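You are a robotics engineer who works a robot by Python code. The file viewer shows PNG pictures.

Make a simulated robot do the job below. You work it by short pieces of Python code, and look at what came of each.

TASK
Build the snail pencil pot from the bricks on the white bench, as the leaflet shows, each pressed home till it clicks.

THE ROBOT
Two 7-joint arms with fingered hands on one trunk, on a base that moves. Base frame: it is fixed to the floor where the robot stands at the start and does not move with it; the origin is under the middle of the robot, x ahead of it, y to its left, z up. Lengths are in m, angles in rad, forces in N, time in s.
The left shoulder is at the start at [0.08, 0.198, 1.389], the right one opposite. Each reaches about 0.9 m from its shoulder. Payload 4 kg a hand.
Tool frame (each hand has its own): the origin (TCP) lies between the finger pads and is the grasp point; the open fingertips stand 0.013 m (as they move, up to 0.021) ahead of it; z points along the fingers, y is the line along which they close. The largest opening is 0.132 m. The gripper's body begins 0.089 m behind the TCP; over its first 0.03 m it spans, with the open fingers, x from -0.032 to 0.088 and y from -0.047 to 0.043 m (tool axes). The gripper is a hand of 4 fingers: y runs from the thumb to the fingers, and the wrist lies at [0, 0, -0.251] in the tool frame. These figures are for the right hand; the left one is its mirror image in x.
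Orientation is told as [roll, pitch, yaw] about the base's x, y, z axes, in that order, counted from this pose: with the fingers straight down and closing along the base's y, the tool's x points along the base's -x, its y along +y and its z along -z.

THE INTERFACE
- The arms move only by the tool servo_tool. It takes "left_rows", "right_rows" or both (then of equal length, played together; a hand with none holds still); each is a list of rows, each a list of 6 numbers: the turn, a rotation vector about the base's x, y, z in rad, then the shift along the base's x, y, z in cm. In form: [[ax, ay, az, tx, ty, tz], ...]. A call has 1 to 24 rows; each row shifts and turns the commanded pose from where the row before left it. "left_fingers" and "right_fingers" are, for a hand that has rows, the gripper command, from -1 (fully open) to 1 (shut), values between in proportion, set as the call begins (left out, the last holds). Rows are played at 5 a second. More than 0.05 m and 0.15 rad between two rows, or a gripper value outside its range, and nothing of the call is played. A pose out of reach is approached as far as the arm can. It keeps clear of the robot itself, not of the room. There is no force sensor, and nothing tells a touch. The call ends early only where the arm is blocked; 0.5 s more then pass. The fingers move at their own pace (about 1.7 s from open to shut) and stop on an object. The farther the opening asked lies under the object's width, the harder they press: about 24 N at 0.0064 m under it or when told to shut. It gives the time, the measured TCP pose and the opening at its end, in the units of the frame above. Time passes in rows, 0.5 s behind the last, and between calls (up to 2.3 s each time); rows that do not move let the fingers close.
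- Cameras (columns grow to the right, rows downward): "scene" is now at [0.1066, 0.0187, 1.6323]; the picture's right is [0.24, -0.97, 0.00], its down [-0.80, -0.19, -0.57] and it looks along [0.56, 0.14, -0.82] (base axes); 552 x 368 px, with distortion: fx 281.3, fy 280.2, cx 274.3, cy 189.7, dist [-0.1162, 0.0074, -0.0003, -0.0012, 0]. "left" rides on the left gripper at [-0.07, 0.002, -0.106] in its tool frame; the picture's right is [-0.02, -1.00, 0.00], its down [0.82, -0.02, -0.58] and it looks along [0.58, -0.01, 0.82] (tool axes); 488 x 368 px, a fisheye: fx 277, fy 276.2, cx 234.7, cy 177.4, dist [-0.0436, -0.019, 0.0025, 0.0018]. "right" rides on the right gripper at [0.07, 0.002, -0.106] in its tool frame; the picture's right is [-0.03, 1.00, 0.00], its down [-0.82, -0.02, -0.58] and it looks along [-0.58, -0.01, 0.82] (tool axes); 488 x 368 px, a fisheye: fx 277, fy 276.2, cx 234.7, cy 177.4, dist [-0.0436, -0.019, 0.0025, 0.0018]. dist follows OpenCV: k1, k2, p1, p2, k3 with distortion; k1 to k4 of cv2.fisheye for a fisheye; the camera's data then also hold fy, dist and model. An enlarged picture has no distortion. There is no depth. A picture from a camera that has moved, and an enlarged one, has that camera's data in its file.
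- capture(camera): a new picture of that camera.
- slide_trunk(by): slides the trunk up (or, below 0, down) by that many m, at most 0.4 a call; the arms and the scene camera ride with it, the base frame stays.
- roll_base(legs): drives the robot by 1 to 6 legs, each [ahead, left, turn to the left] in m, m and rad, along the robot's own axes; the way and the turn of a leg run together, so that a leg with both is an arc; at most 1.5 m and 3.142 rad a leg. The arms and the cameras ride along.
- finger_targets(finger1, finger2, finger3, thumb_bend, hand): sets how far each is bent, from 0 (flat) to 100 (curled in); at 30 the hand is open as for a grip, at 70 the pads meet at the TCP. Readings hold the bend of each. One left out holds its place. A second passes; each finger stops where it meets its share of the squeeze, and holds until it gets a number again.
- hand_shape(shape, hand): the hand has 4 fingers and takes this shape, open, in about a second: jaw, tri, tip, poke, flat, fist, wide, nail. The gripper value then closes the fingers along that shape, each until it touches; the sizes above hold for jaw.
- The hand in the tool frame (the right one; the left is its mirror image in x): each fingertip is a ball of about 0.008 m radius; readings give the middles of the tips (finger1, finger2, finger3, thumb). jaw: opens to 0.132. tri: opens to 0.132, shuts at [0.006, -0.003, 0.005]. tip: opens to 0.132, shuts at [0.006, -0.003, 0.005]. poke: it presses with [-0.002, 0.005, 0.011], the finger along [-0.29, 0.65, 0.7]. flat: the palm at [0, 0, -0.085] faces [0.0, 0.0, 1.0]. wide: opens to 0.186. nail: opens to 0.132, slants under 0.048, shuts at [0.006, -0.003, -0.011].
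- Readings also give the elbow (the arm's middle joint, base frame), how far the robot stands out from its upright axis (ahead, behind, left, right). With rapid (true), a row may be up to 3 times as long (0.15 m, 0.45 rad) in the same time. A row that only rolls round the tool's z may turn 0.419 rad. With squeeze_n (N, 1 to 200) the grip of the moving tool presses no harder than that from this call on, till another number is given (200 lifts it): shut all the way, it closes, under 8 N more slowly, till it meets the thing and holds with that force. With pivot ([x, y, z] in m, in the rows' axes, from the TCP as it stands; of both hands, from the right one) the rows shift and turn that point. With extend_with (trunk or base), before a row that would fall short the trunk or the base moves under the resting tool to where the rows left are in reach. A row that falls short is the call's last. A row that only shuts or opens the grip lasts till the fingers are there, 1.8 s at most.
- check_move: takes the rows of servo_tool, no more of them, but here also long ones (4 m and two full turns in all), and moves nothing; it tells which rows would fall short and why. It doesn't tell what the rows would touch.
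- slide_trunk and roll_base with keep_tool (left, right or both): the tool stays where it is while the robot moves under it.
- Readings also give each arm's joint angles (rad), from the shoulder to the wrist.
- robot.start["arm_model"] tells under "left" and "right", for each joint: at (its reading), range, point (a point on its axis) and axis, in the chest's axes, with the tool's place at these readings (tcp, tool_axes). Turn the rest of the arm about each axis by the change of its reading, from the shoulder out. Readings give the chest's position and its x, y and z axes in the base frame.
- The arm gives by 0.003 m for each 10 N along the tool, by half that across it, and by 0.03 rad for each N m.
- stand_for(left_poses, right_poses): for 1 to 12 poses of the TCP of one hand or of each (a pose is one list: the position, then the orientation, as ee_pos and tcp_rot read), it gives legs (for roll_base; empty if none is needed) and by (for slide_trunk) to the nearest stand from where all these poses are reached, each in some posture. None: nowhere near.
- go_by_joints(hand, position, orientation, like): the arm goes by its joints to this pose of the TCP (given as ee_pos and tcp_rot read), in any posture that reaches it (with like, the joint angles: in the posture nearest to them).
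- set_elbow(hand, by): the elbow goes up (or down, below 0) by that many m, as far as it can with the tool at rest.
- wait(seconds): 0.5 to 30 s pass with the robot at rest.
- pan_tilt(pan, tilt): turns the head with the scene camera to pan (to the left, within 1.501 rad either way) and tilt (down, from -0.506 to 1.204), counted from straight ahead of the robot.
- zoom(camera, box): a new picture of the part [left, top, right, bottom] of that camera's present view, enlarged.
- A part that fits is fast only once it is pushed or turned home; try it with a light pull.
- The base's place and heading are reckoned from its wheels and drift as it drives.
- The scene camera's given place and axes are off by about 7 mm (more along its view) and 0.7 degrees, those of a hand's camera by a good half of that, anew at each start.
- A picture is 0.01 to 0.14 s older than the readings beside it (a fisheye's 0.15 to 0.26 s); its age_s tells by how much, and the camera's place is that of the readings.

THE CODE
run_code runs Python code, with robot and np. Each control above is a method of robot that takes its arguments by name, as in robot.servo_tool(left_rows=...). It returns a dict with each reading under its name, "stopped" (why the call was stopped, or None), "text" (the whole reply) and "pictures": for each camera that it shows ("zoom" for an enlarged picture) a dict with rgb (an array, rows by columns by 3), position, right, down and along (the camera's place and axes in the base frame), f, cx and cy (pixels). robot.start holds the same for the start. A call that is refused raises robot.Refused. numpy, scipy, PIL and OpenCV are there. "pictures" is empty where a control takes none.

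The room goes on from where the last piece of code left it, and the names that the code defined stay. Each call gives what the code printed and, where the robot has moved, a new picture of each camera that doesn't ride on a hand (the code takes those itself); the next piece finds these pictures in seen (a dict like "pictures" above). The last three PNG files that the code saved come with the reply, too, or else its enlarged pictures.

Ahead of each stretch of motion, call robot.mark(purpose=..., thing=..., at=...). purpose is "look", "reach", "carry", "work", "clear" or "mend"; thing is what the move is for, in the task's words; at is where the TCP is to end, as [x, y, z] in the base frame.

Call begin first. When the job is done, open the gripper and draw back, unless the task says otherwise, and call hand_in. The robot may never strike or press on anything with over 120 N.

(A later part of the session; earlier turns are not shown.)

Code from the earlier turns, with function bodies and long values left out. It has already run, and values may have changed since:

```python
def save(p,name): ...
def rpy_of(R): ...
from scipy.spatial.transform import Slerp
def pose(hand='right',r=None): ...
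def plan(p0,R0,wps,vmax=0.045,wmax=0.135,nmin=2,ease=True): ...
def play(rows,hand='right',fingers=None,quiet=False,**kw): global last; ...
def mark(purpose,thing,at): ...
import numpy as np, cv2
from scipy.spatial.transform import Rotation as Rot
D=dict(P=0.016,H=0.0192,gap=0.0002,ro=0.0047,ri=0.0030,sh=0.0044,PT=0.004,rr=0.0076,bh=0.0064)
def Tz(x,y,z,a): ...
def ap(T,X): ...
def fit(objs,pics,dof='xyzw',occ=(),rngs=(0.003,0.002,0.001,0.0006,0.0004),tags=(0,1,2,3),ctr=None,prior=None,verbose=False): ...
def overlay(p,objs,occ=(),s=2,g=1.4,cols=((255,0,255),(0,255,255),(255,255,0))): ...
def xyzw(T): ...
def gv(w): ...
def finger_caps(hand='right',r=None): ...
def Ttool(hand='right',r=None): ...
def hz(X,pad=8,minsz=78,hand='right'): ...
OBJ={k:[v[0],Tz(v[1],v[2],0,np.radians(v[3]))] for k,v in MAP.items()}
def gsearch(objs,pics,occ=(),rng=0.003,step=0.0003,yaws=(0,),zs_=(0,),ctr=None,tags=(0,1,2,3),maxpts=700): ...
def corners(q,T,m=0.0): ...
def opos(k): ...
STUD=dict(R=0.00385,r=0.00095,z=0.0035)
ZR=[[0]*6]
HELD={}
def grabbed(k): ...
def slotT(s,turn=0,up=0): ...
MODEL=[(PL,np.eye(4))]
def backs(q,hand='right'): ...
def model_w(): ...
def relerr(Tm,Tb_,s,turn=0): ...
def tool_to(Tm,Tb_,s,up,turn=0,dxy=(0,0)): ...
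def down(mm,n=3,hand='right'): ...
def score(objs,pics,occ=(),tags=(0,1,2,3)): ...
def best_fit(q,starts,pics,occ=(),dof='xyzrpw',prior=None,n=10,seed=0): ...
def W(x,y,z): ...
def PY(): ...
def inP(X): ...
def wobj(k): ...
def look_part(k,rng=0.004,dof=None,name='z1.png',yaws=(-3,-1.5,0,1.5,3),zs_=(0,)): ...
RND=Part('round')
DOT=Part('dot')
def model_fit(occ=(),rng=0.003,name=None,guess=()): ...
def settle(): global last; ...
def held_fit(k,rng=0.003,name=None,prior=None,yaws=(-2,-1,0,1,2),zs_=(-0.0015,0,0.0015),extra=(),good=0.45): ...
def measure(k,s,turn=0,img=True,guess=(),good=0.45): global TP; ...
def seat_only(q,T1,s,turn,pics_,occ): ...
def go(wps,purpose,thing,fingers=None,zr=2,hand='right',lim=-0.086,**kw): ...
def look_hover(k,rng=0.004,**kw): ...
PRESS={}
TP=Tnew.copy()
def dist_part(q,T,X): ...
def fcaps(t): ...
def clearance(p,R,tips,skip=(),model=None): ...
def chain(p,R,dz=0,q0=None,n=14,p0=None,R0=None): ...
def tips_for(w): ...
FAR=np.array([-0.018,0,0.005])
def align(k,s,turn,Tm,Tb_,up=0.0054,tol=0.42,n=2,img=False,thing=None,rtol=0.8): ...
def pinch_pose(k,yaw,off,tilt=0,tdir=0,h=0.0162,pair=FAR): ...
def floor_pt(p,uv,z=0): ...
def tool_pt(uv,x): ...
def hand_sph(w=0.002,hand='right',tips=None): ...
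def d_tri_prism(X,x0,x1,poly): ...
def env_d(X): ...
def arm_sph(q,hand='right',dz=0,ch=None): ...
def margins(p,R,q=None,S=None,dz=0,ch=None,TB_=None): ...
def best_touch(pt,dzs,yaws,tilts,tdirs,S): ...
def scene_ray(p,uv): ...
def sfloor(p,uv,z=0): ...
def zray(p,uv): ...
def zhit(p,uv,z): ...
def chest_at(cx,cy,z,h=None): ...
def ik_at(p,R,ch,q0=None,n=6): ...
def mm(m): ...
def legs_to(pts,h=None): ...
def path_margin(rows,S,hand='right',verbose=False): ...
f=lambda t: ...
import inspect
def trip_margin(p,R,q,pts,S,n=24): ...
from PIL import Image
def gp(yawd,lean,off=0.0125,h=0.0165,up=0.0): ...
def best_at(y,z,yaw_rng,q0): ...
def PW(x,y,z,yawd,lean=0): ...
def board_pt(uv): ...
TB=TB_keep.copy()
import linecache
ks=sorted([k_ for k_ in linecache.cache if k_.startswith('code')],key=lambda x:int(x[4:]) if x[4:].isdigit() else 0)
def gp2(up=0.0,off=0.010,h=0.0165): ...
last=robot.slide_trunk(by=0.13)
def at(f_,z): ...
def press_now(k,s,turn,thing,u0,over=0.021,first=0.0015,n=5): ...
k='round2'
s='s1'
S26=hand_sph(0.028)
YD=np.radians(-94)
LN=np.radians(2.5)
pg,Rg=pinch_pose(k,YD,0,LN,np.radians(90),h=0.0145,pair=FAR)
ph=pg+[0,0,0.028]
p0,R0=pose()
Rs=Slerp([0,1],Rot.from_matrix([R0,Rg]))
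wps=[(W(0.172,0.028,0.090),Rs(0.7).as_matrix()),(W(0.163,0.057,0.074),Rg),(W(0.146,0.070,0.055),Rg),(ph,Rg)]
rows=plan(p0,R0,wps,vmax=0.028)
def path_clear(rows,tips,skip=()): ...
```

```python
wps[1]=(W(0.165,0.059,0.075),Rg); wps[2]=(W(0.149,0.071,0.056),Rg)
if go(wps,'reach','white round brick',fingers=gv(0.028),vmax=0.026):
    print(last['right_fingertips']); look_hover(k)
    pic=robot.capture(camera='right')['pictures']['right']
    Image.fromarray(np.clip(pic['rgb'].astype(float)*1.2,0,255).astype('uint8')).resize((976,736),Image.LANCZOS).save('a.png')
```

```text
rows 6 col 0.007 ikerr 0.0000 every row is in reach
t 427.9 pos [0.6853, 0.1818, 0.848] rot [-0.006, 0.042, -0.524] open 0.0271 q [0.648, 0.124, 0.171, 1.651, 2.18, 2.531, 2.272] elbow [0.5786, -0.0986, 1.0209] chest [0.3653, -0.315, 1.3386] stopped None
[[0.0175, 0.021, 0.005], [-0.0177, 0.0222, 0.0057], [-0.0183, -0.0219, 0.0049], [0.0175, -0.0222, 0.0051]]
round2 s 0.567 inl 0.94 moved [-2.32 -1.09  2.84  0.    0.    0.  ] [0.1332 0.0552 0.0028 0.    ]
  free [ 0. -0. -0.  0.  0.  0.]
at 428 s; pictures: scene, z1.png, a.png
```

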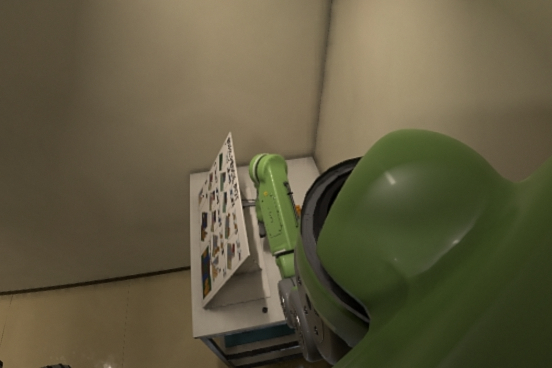

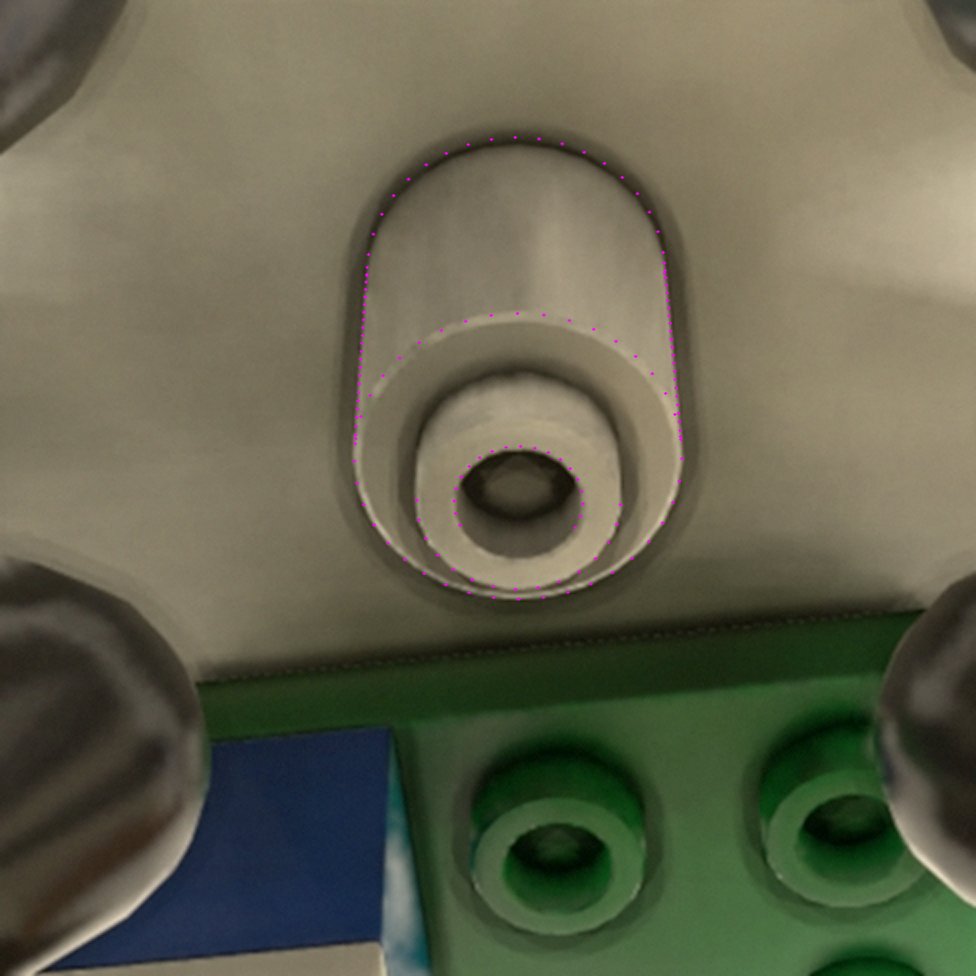

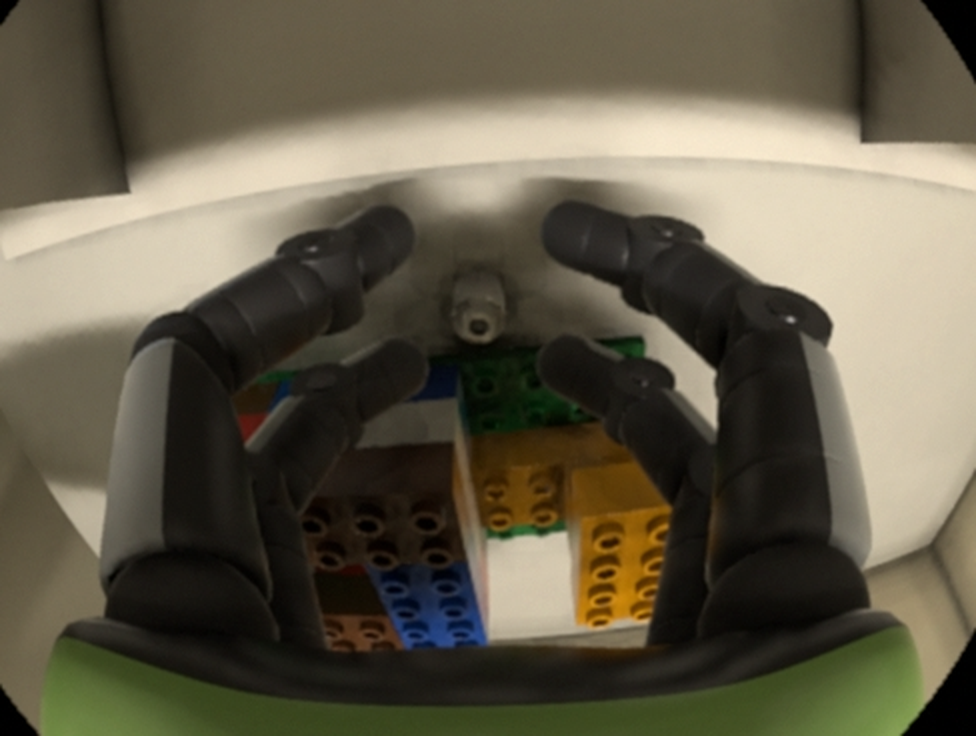

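```python
Tm,pics=model_fit([wobj(k)],name='z2.png')
PartC=type(RND); p=hz(corners(*wobj(k)),pad=14)
T0=wobj(k)[1].copy(); loc=np.linalg.inv(Tm)@T0; print(loc[:3,3]*1000)
for rr in (0.0076,0.0077,0.00775,0.0078,0.0079,0.008):
    q2=PartC('round',dict(D,rr=rr))
    sc_,T,i=best_fit(q2,[T0],[p],dof='xyz',n=4); print(rr,round(sc_,3),i['inl'],i['rms'],((np.linalg.inv(Tm)@T)[:3,3]*1000).round(2))
```

```text
model s 0.477 n 1907 inl 0.86 rms 0.119 moved [-1.59  0.17  0.79] [-0.07  0.04  0.17]
[41.4153 71.6985  2.3597]
0.0076 0.565 0.94 0.078 [41.38 71.64  2.2 ]
0.0077 0.57 0.94 0.081 [41.29 70.76  0.65]
0.00775 0.568 1.0 0.108 [41.19 69.75 -0.85]
0.0078 0.568 0.99 0.102 [41.14 69.34 -1.55]
0.0079 0.573 0.95 0.084 [41.05 68.49 -3.2 ]
0.008 0.564 0.94 0.097 [40.96 67.59 -4.95]
at 428 s; pictures: z2.png
```

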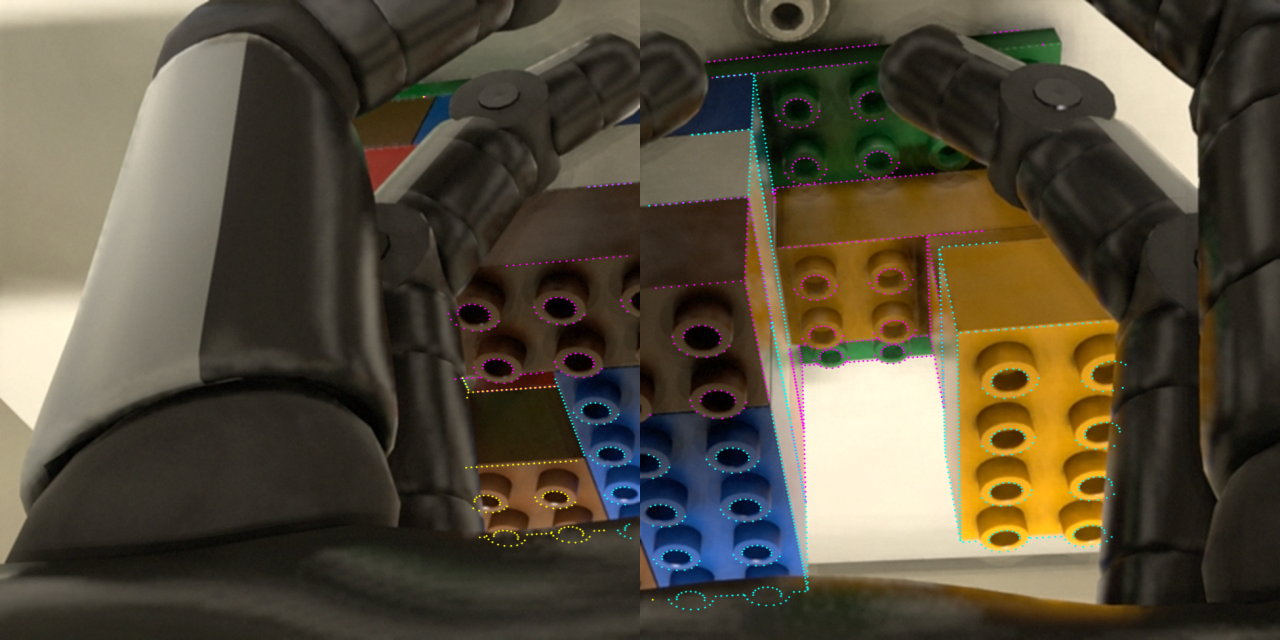

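```python
D['rr']=0.00774; RND=PartC('round',D); DOT=PartC('dot',D)
for n in OBJ: OBJ[n][0]=RND if OBJ[n][0].kind=='round' else DOT
def on_bench(k,Tm,name='z1.png',pad=14,occ=()):
    q,T0=wobj(k); loc=np.linalg.inv(Tm)@T0; cam=np.array(hz(corners(q,T0),pad=pad)['position']); p=hz(corners(q,T0),pad=pad)
    c=ap(np.linalg.inv(Tm),cam[None])[0]; x=loc[:3,3]; x=c+(x-c)*(0-c[2])/(x[2]-c[2]); T0=Tm@Tz(x[0],x[1],0,0)
    d0,s_=gsearch([(q,T0)],[p],list(occ),0.002,0.0002,(0,),(0,)); sc_,T,i=best_fit(q,[d0@T0,T0],[p],occ=list(occ),dof='xy',n=4)
    OBJ[k][1]=np.linalg.inv(TB)@T; print(k,'on bench s %.3f'%sc_,i['inl'],i['rms'],'plate',((np.linalg.inv(Tm)@T)[:3,3]*1000).round(2),'tool',((np.linalg.inv(Ttool())@T)[:3,3]*1000).round(2))
    if name: save(overlay(p,[(q,T)],list(occ),g=1.7),name)
    return T
T=on_bench(k,Tm,name=None)
pg,Rg=pinch_pose(k,YD,0,LN,np.radians(90),h=0.0140,pair=FAR); print(clearance(pg,Rg,last['right_fingertips']))
if go([(pg+[0,0,0.013],Rg),(pg,Rg)],'reach','white round brick',zr=2,vmax=0.014):
    Tm,pics=model_fit([wobj(k)],name=None); T=on_bench(k,Tm); print(last['right_fingertips'])
```

```text
round2 on bench s 0.564 0.96 0.095 plate [41.24 70.37 -0.  ] tool [-19.28  -0.14  47.68]
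[('f1', 'round2', np.float64(25.2)), ('f2', 'round2', np.float64(6.2)), ('f3', 'round2', np.float64(5.9)), ('th', 'round2', np.float64(25.8))]
rows 3 col 0.008 ikerr 0.0000 every row is in reach
t 429.2 pos [0.685, 0.1826, 0.8192] rot [-0.002, 0.041, -0.525] open 0.0271 q [0.646, 0.138, 0.099, 1.628, 2.3, 2.365, 2.393] elbow [0.5779, -0.1027, 1.0203] chest [0.3653, -0.3149, 1.3386] stopped None
model s 0.382 n 1557 inl 0.82 rms 0.134 moved [-0.39  1.09  0.66] [-0.06  0.12  0.18]
round2 on bench s 0.560 0.96 0.108 plate [41.39 70.3  -0.05] tool [-17.73   0.35  19.17]
[[0.0175, 0.021, 0.005], [-0.0177, 0.0222, 0.0057], [-0.0183, -0.0219, 0.0049], [0.0175, -0.0222, 0.0051]]
at 429 s; pictures: scene, z1.png
```

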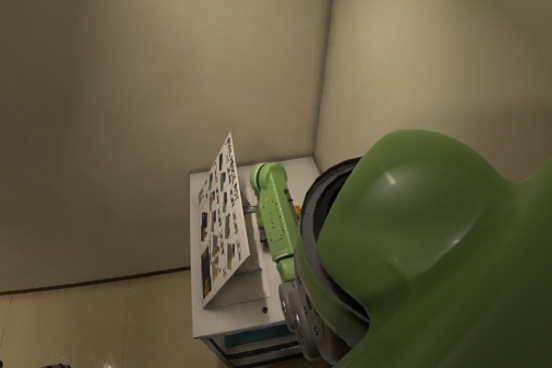

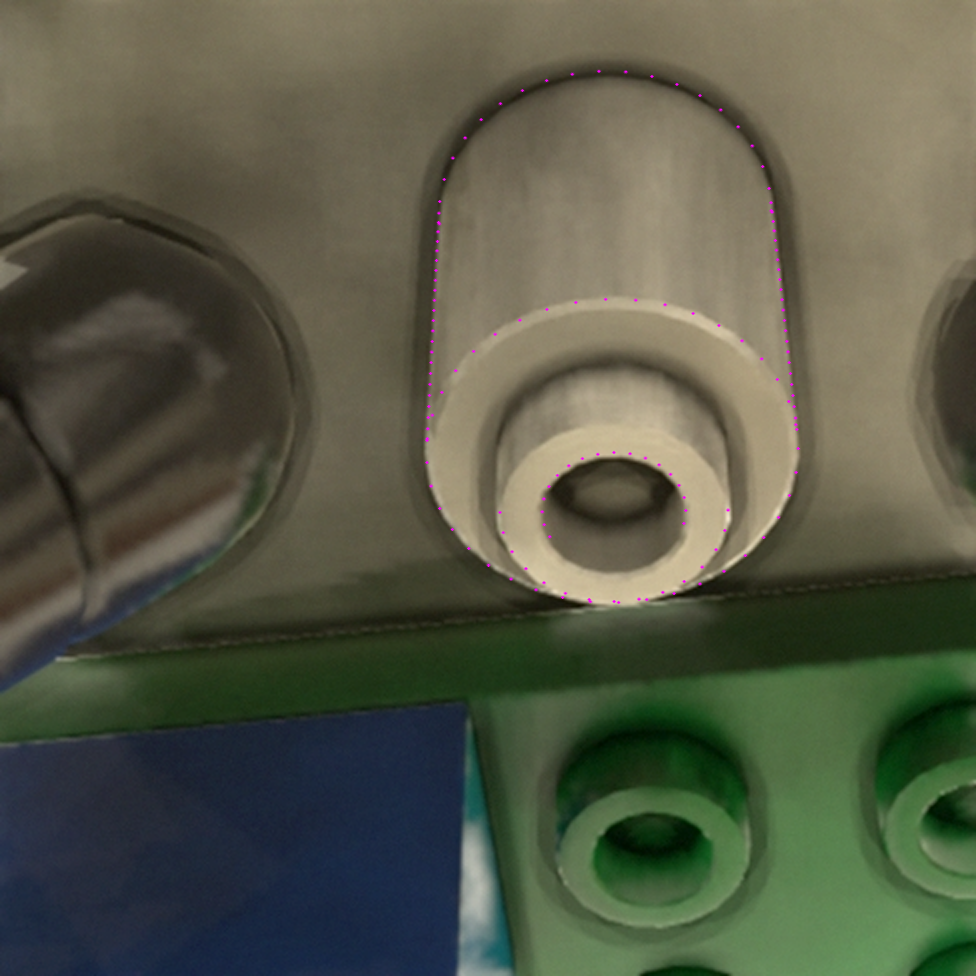

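```python
dv=pose()[1]@np.array([0.06,0,0])
play([[0,0,0,float(dv[0]),float(dv[1]),0]],fingers=1,quiet=True,squeeze_n=14); print(last['right_opening'],last['right_fingertips'],last['time'])
settle(); print(last['right_opening'],last['right_fingertips'])
grabbed(k); print(HELD[k][:3,3]*1000); p,T=held_fit(k,name='z1.png',rng=0.0015,zs_=(0,)); print(np.degrees(Rot.from_matrix((np.linalg.inv(Tm)@T)[:3,:3]).as_rotvec()).round(2),((np.linalg.inv(Tm)@T)[:3,3]*1000).round(2))
pic=robot.capture(camera='right')['pictures']['right']
Image.fromarray(np.clip(pic['rgb'].astype(float)*1.2,0,255).astype('uint8')).resize((976,736),Image.LANCZOS).save('a.png')
```

```text
0.0027 [[0.0177, 0.006, 0.0036], [-0.0181, 0.0127, 0.0047], [-0.0177, -0.0124, 0.0049], [0.0181, -0.0041, 0.004]] 430.9
0.0025 [[0.0177, 0.006, 0.0036], [-0.0181, 0.0127, 0.0047], [-0.0177, -0.0124, 0.0049], [0.0181, -0.0041, 0.004]]
[-18.2693   0.4243  19.3456]
held round2 s 0.589 inl 1.0 rms 0.074 | in tool mm [-19.54   0.31  19.14] tilt 1.37
[1.18 0.67 0.38] [41.14 69.04  0.1 ]
at 431 s; pictures: scene, z1.png, a.png
```

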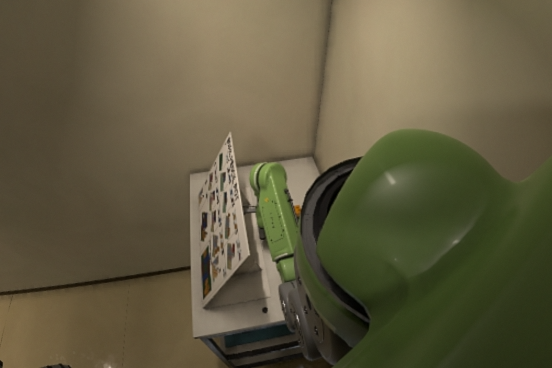

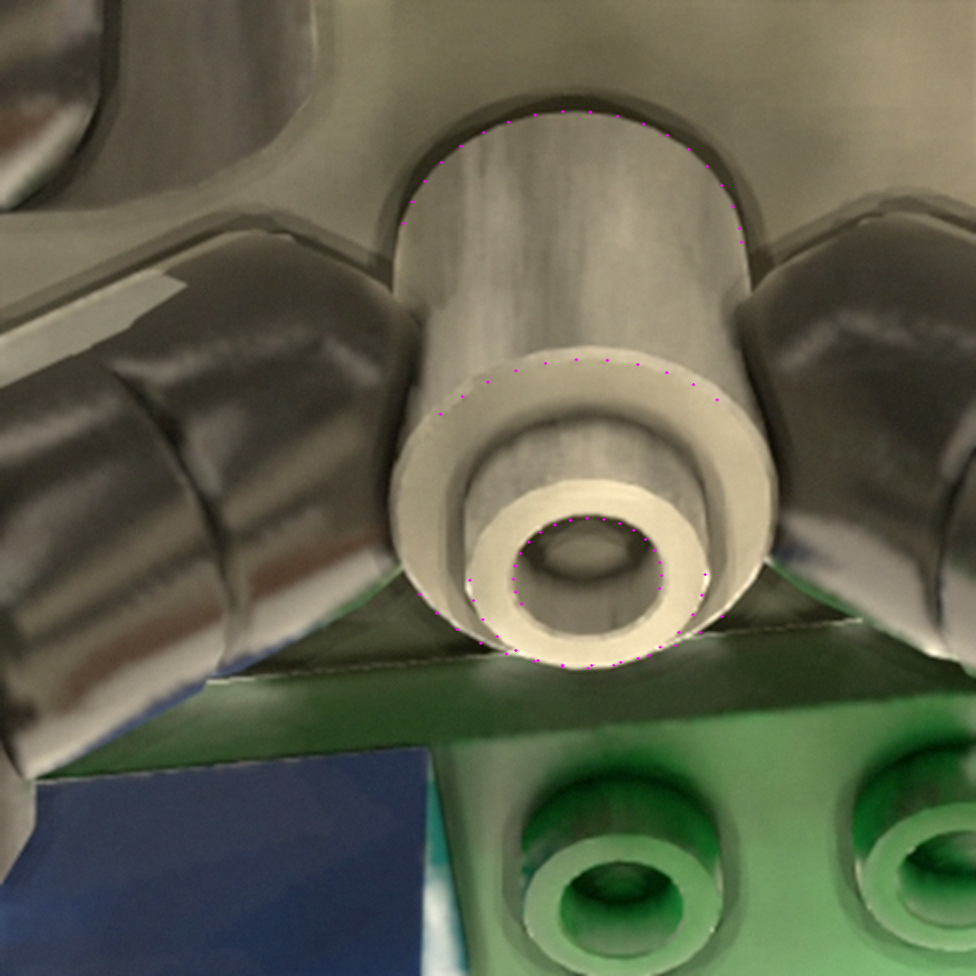

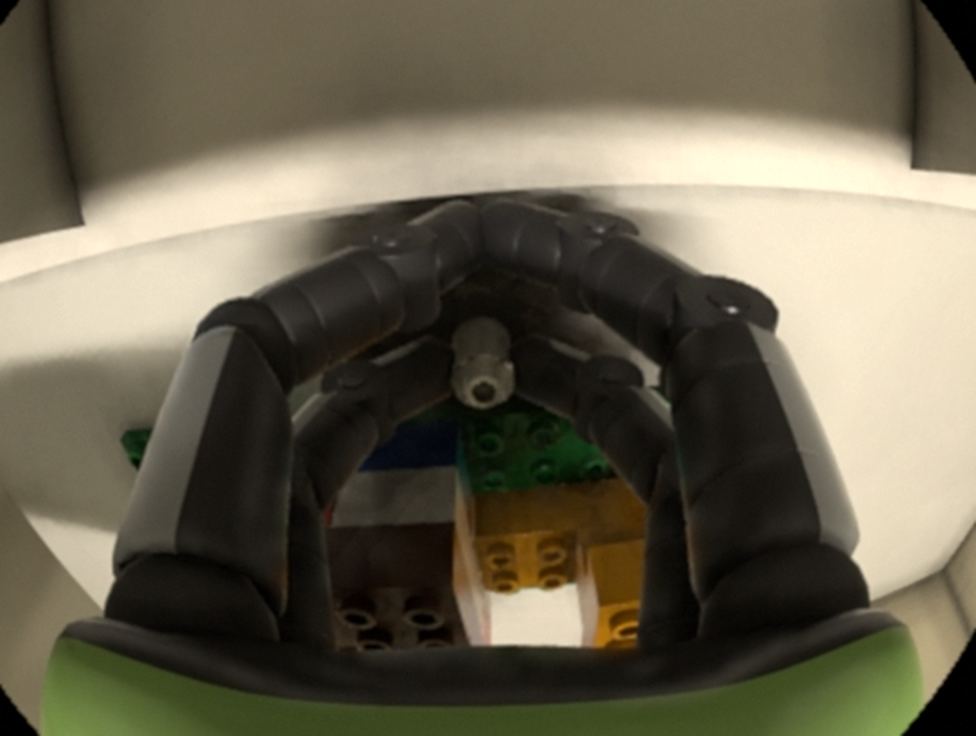

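```python
def round_target(k,s,up,dxy=(0,0),yaw=None,Tm=None):
    """tool pose that puts the held round part upright over slot s; the tool keeps about the given yaw"""
    Tm=TP if Tm is None else Tm; best=None
    for t in np.arange(0,360,1.0):
        T=Tm@Tz(dxy[0],dxy[1],0,0)@slotT(s,t,up)@np.linalg.inv(HELD[k]); d=abs((rpy_of(T[:3,:3])[2]-PY()-yaw+np.pi)%(2*np.pi)-np.pi)
        if best is None or d<best[0]: best=(d,t,T)
    return best[1],best[2][:3,3],best[2][:3,:3]
TP_old=TP.copy(); z=TP[2,3]; TP=Tz(*xyzw(Tm)); TP[2,3]=z
turn,ph,Rh=round_target(k,s,0.0105,yaw=YD); print(turn,inP(ph),inP(ph-Rh[:,2]*0.251))
p0,R0=pose()
wps=[(p0+[0,0,0.018],R0),(W(0.152,0.069,0.064),R0),(W(0.170,0.054,0.094),Rh),(W(0.180,0.036,0.100),Rh),(ph,Rh)]
rows=plan(p0,R0,wps,vmax=0.024); S0=hand_sph(0.012); print(len(rows),path_margin(rows,S0),path_clear(rows,tips_for(0.009),skip=(k,)))
def held_clear(rows,k):
    p_,R_=pose(); w=(999,); q=OBJ[k][0]; a=np.linspace(0,2*np.pi,12,endpoint=False); X0=ap(HELD[k],np.c_[0.00775*np.cos(a),0.00775*np.sin(a),0*a])
    for i,r in enumerate(rows):
        for u in range(4):
            p_=p_+np.array(r[3:])/400; R_=Rot.from_rotvec(np.array(r[:3])/4).as_matrix()@R_; X=p_+X0@R_.T
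            d=min((dist_part(a_,b_,X).min(),j) for j,(a_,b_) in enumerate(model_w()))
            if d[0]*1000<w[0]: w=(round(d[0]*1000,1),i,d[1])
    return w
print(held_clear(rows,k))
```

```text
0.0 [0.1833 0.0291 0.0939] [0.1795 0.0236 0.3448]
7 (16.2, 3, {'board': (16.2, 62), 'gusset': (47.8, 85), 'wall': (152.9, 68), 'bench': (70.8, 24)}) (np.float64(11.1), 2, ('f3', 'M12', np.float64(11.1)))
(np.float64(7.2), 6, 16)
at 431 s; pictures: none, as the robot has not moved
```

```python
if go(wps,'carry','white round brick',vmax=0.024):
    print(last['right_fingertips']); Tm,Tb_,pics=measure(k,s,turn)
```

```text
rows 7 col 0.009 ikerr 0.0000 every row is in reach
t 433.4 pos [0.7441, 0.2078, 0.8931] rot [0.016, 0.021, -0.532] open 0.0025 q [0.737, 0.246, 0.257, 1.517, 2.047, 2.667, 2.073] elbow [0.609, -0.0568, 1.0458] chest [0.3654, -0.3146, 1.3386] stopped None
[[0.0177, 0.006, 0.0036], [-0.0181, 0.0127, 0.0047], [-0.0177, -0.0124, 0.0049], [0.0181, -0.0041, 0.004]]
held round2 s 0.582 inl 1.0 rms 0.084 | in tool mm [-19.38   0.32  18.93] tilt 0.45
model s 0.491 n 929 inl 0.96 rms 0.116 moved [-0.45 -0.6   0.71] [-0.34 -0.02 -0.2 ]
off slot (plate axes) mm,deg [ 0.96  1.13 10.3  -0.1  -0.04  0.3 ]
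at 433 s; pictures: scene, z1.png, z2.png
```

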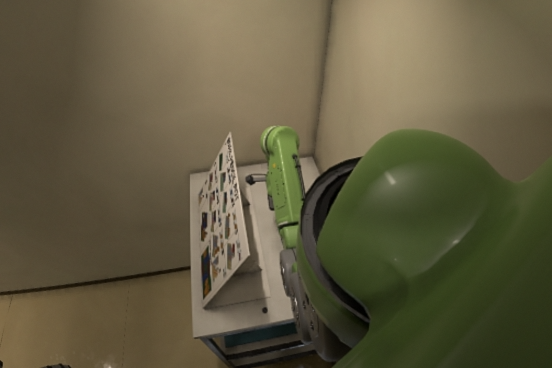

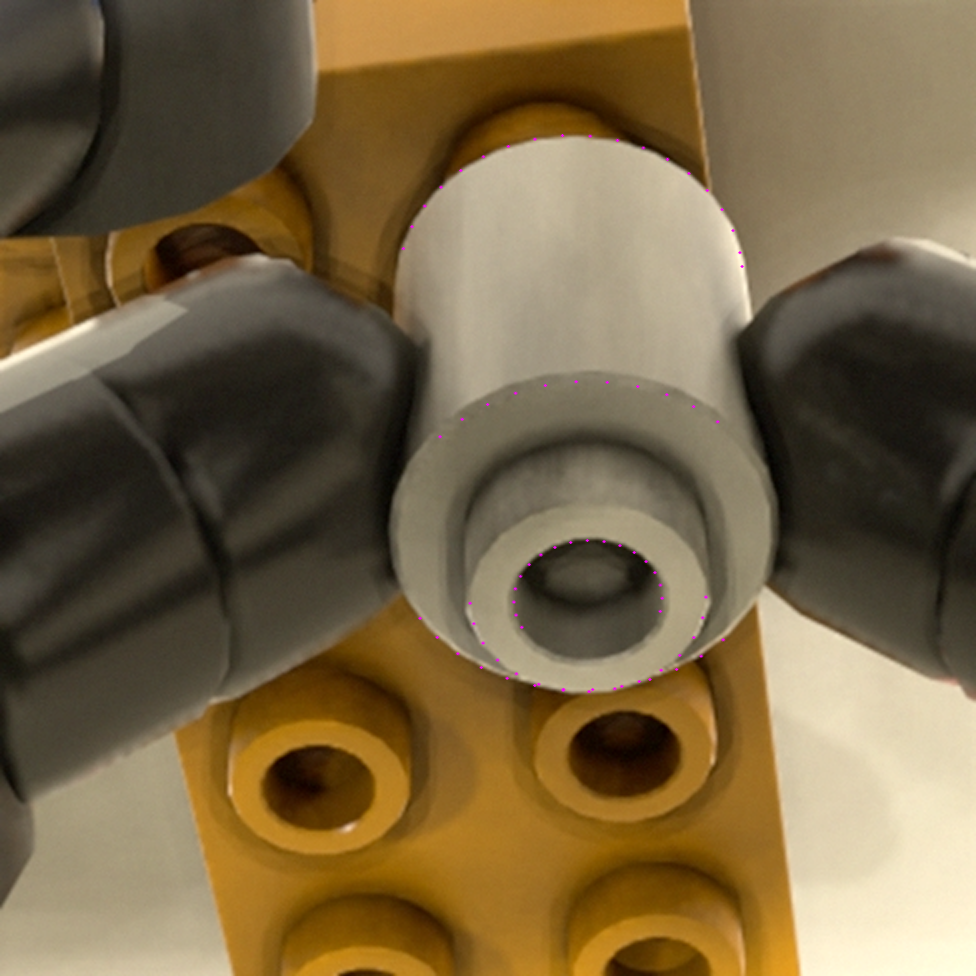

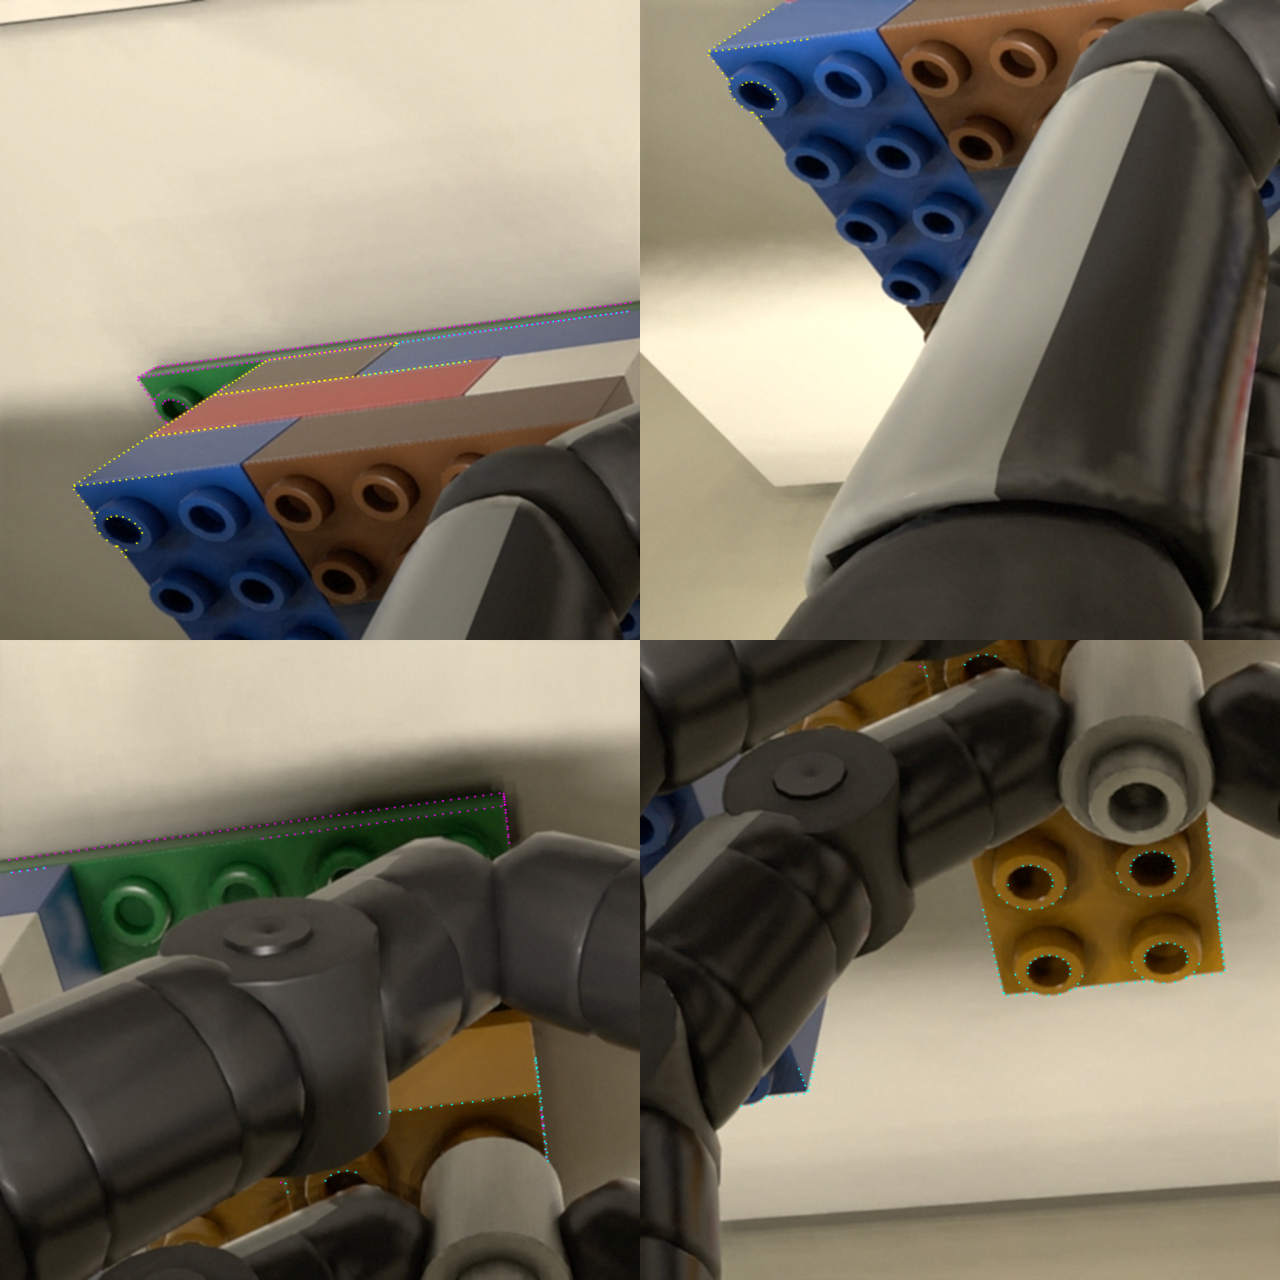

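```python
def local_model(Tm,k,Tb_,idxs=(16,),pad=42,name='z2.png'):
    q=OBJ[k][0]; p=hz(corners(q,Tb_),pad=pad); items=[MODEL[i] for i in idxs]; occ=[(q,Tb_)]+[(a_,Tm@b_) for j,(a_,b_) in enumerate(MODEL) if j not in idxs]
    dT,info=fit([(a_,Tm@b_) for a_,b_ in items],[p],'xyw',occ,rngs=(0.0008,0.0005,0.0003)); T1=dT@Tm
    sc_=score([(a_,T1@b_) for a_,b_ in items],[p],occ)
    if name: save(overlay(p,[(q,Tb_)]+[(a_,T1@b_) for a_,b_ in items],occ[1:],g=1.7,cols=[(255,0,255)]+[(0,255,255)]*30),name)
    print('local head s %.3f'%sc_,info['inl'],info['rms'],'off slot',relerr(T1,Tb_,s,turn)); return T1
mark('carry','white round brick',tool_to(Tm,Tb_,s,0.0054,turn,(0,0))[0])
T1=local_model(Tm,k,Tb_,name=None)
Tm,Tb_=align(k,s,turn,Tm,Tb_,n=1,img=True); T1=local_model(Tm,k,Tb_)
```

```text
local head s 0.599 0.97 0.124 off slot [ 0.99  1.04 10.3  -0.1  -0.04  0.3 ]
held round2 s 0.603 inl 0.99 rms 0.087 | in tool mm [-19.32   0.3   18.86] tilt 0.58
model s 0.484 n 926 inl 0.96 rms 0.119 moved [-1.04 -0.85  0.3 ] [-0.27  0.1  -0.01]
off slot (plate axes) mm,deg [-0.06 -0.23  5.53 -0.3  -0.16  0.57]
local head s 0.581 0.96 0.133 off slot [-0.08 -0.18  5.53 -0.3  -0.16  0.52]
at 434 s; pictures: scene, z1.png, z2.png
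```

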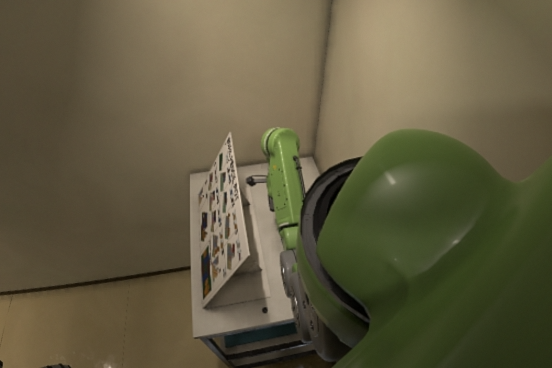

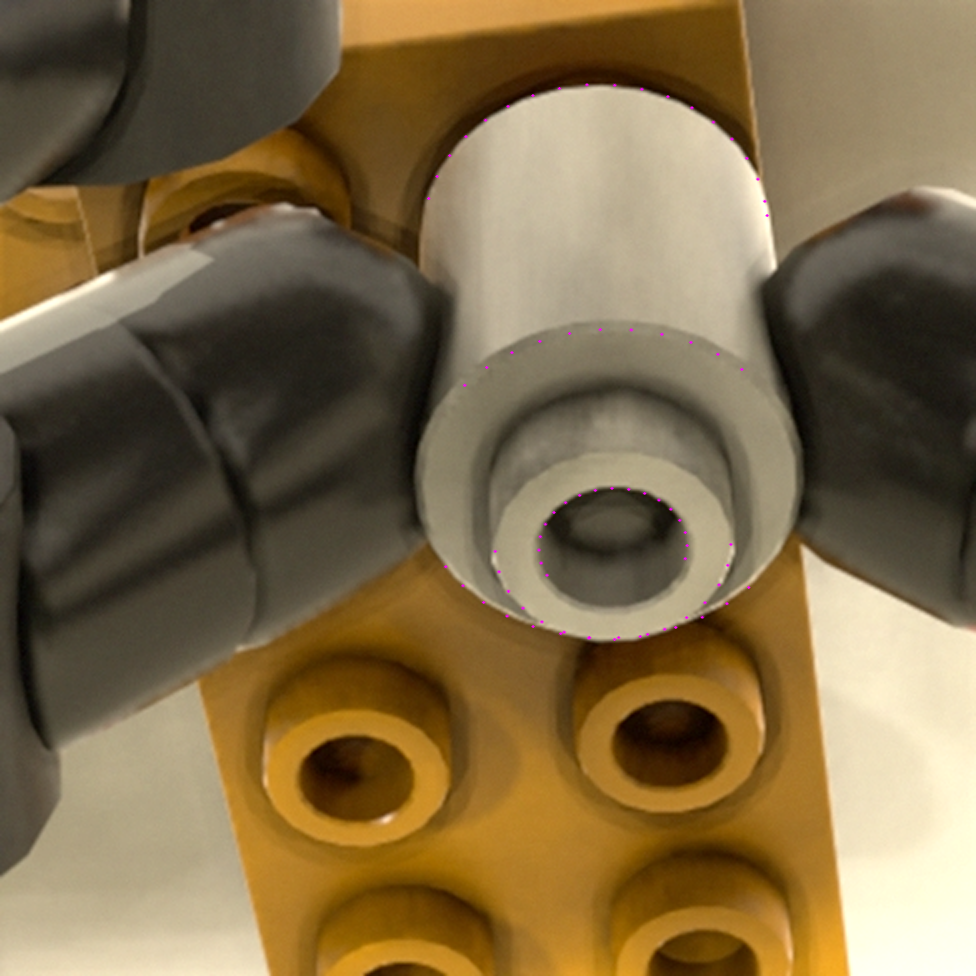

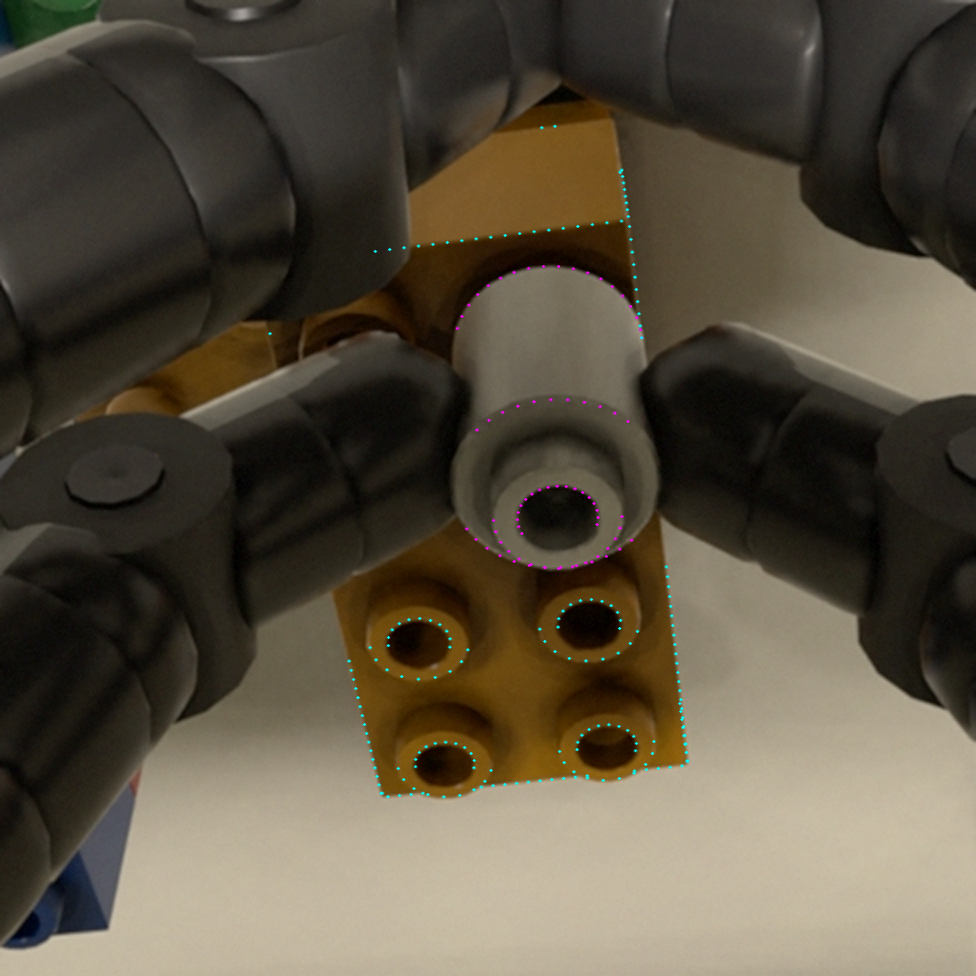

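```python
e=relerr(Tm,Tb_,s,turn); u0=e[2]/1000; over=0.0055
z0=pose()[0][2]; mark('work','white round brick',pose()[0]-[0,0,u0])
play(down(u0*1000-4.3,1)+down(1.0,1)+down(1.3,1)+down(2.0+over*1000,3)+ZR*2)
PRESS['defl']=pose()[0][2]-(z0-u0-over); print('load about %.0f N'%(PRESS['defl']*1000/0.3),last['right_fingertips'])
Tm,Tb_,pics=measure(k,s,turn); T1=local_model(Tm,k,Tb_)
p=hz(corners(OBJ[k][0],Tb_),pad=10); seat_only(OBJ[k][0],T1,s,turn,[p],[(q,T1@T) for q,T in MODEL]);
```

```text
t 435.9 pos [0.7455, 0.2065, 0.8803] rot [0.019, 0.02, -0.536] open 0.0029 q [0.738, 0.258, 0.206, 1.522, 2.114, 2.581, 2.143] elbow [0.6096, -0.0574, 1.0429] chest [0.3646, -0.3173, 1.3383] stopped None
load about 12 N [[0.0177, 0.006, 0.0036], [-0.0181, 0.0127, 0.0047], [-0.0184, -0.012, 0.0041], [0.0181, -0.0041, 0.004]]
held round2 s 0.553 inl 1.0 rms 0.108 | in tool mm [-18.23   0.25  16.3 ] tilt 2.01
model s 0.499 n 893 inl 0.97 rms 0.12 moved [ 1.33  1.04 -0.22] [-0.17  0.04  0.03]
off slot (plate axes) mm,deg [-0.03  0.42  1.12 -1.1   1.51  0.84]
local head s 0.605 0.97 0.117 off slot [ 0.03  0.37  1.12 -1.1   1.51  0.82]
  on studs: score 0.422 corner gaps mm [(81, 17, np.float64(0.34)), (81, 31, np.float64(0.34)), (95, 17, np.float64(0.34)), (95, 31, np.float64(0.34))]
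at 436 s; pictures: scene, z1.png, z2.png
```

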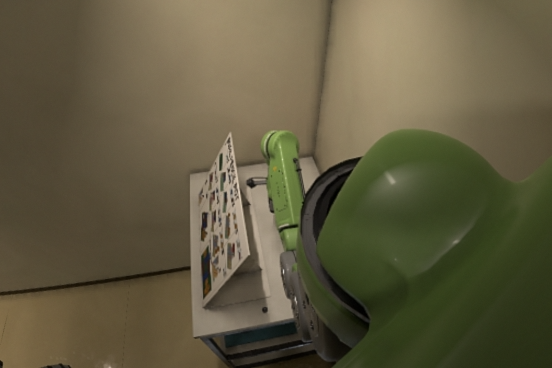

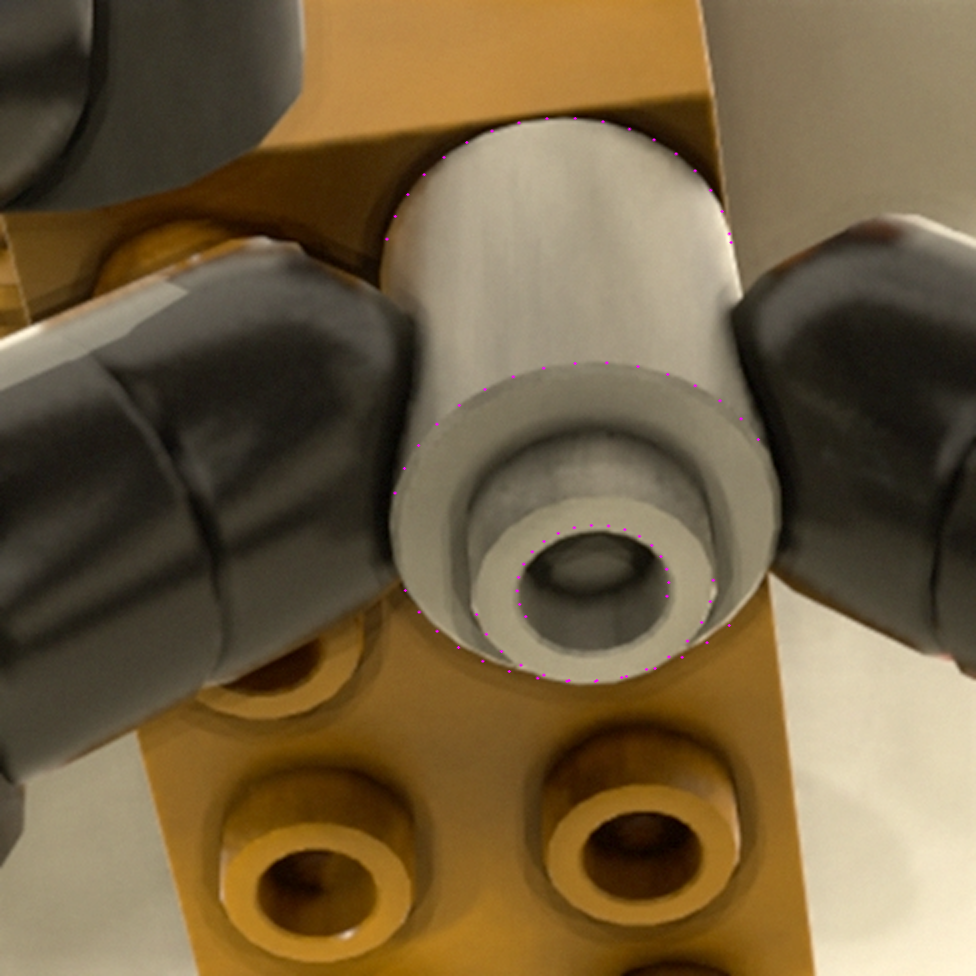

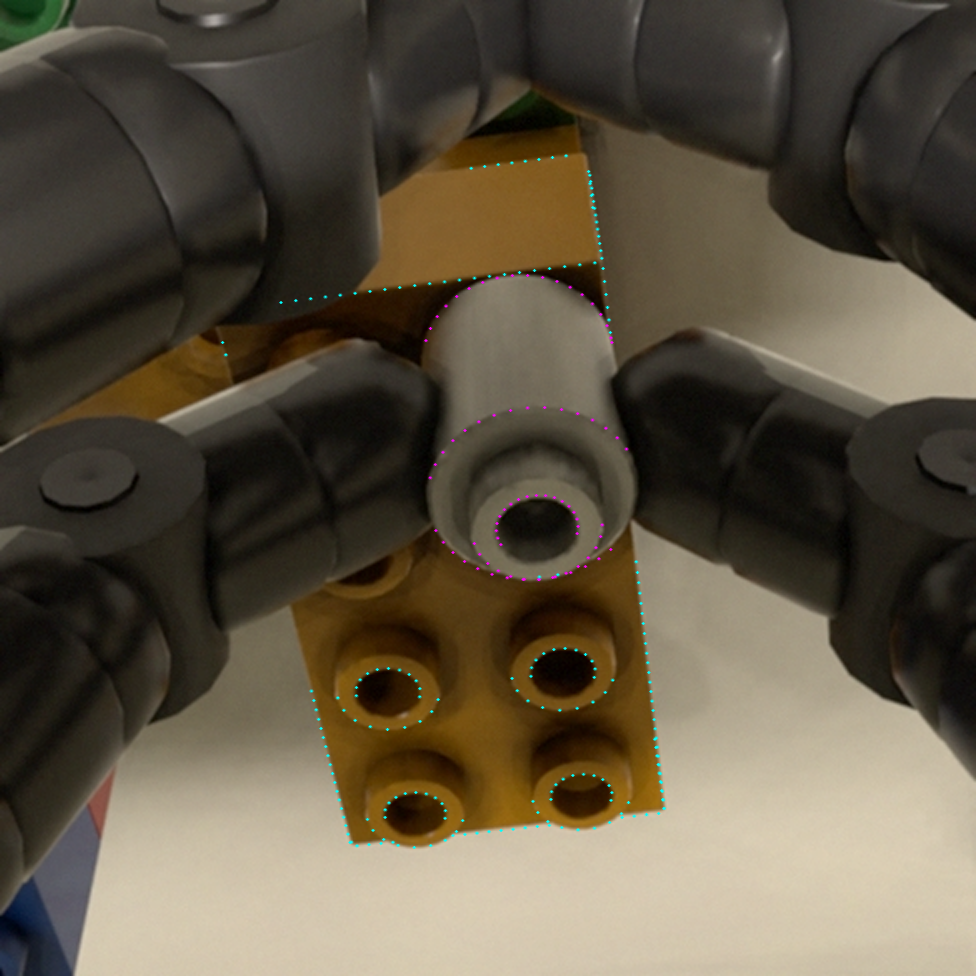

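```python
z0=pose()[0][2]; play(down(0.5,1)+down(4.0,3)+ZR*2,fingers=1,squeeze_n=24); PRESS['defl']+=0.0045-(z0-pose()[0][2]); print('load %.0f'%(PRESS['defl']*1000/0.3),last['right_fingertips'])
Tm,Tb_,pics=measure(k,s,turn); T1=local_model(Tm,k,Tb_)
p=hz(corners(OBJ[k][0],Tb_),pad=10); seat_only(OBJ[k][0],T1,s,turn,[p],[(q,T1@T) for q,T in MODEL]); print(clearance(*pose(),last['right_fingertips'],skip=(k,),model=[(q,T1@T) for q,T in MODEL]))
```

```text
t 437.2 pos [0.7456, 0.2064, 0.8792] rot [0.02, 0.015, -0.532] open 0.0037 q [0.735, 0.26, 0.199, 1.522, 2.122, 2.566, 2.155] elbow [0.6096, -0.0574, 1.0429] chest [0.365, -0.3175, 1.338] stopped None
load 23 [[0.0177, 0.006, 0.0036], [-0.018, 0.0134, 0.0033], [-0.0176, -0.012, 0.0032], [0.0181, -0.0041, 0.004]]
held round2 s 0.564 inl 1.0 rms 0.108 | in tool mm [-18.09   0.13  15.14] tilt 2.51
model s 0.490 n 881 inl 0.94 rms 0.104 moved [-0.4  -1.28 -0.17] [-0.17  0.31  0.17]
off slot (plate axes) mm,deg [ 0.03  1.36  1.64 -1.91  1.1   1.16]
local head s 0.558 0.93 0.113 off slot [-0.12  1.49  1.64 -1.91  1.1   1.32]
  on studs: score 0.470 corner gaps mm [(81, 17, np.float64(-0.94)), (81, 31, np.float64(-0.94)), (95, 17, np.float64(-0.94)), (95, 31, np.float64(-0.94))]
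[('f1', 'M16', np.float64(23.8)), ('f2', 'M16', np.float64(4.7)), ('f3', 'M16', np.float64(1.4)), ('th', 'M16', np.float64(24.8))]
at 437 s; pictures: scene, z1.png, z2.png
```

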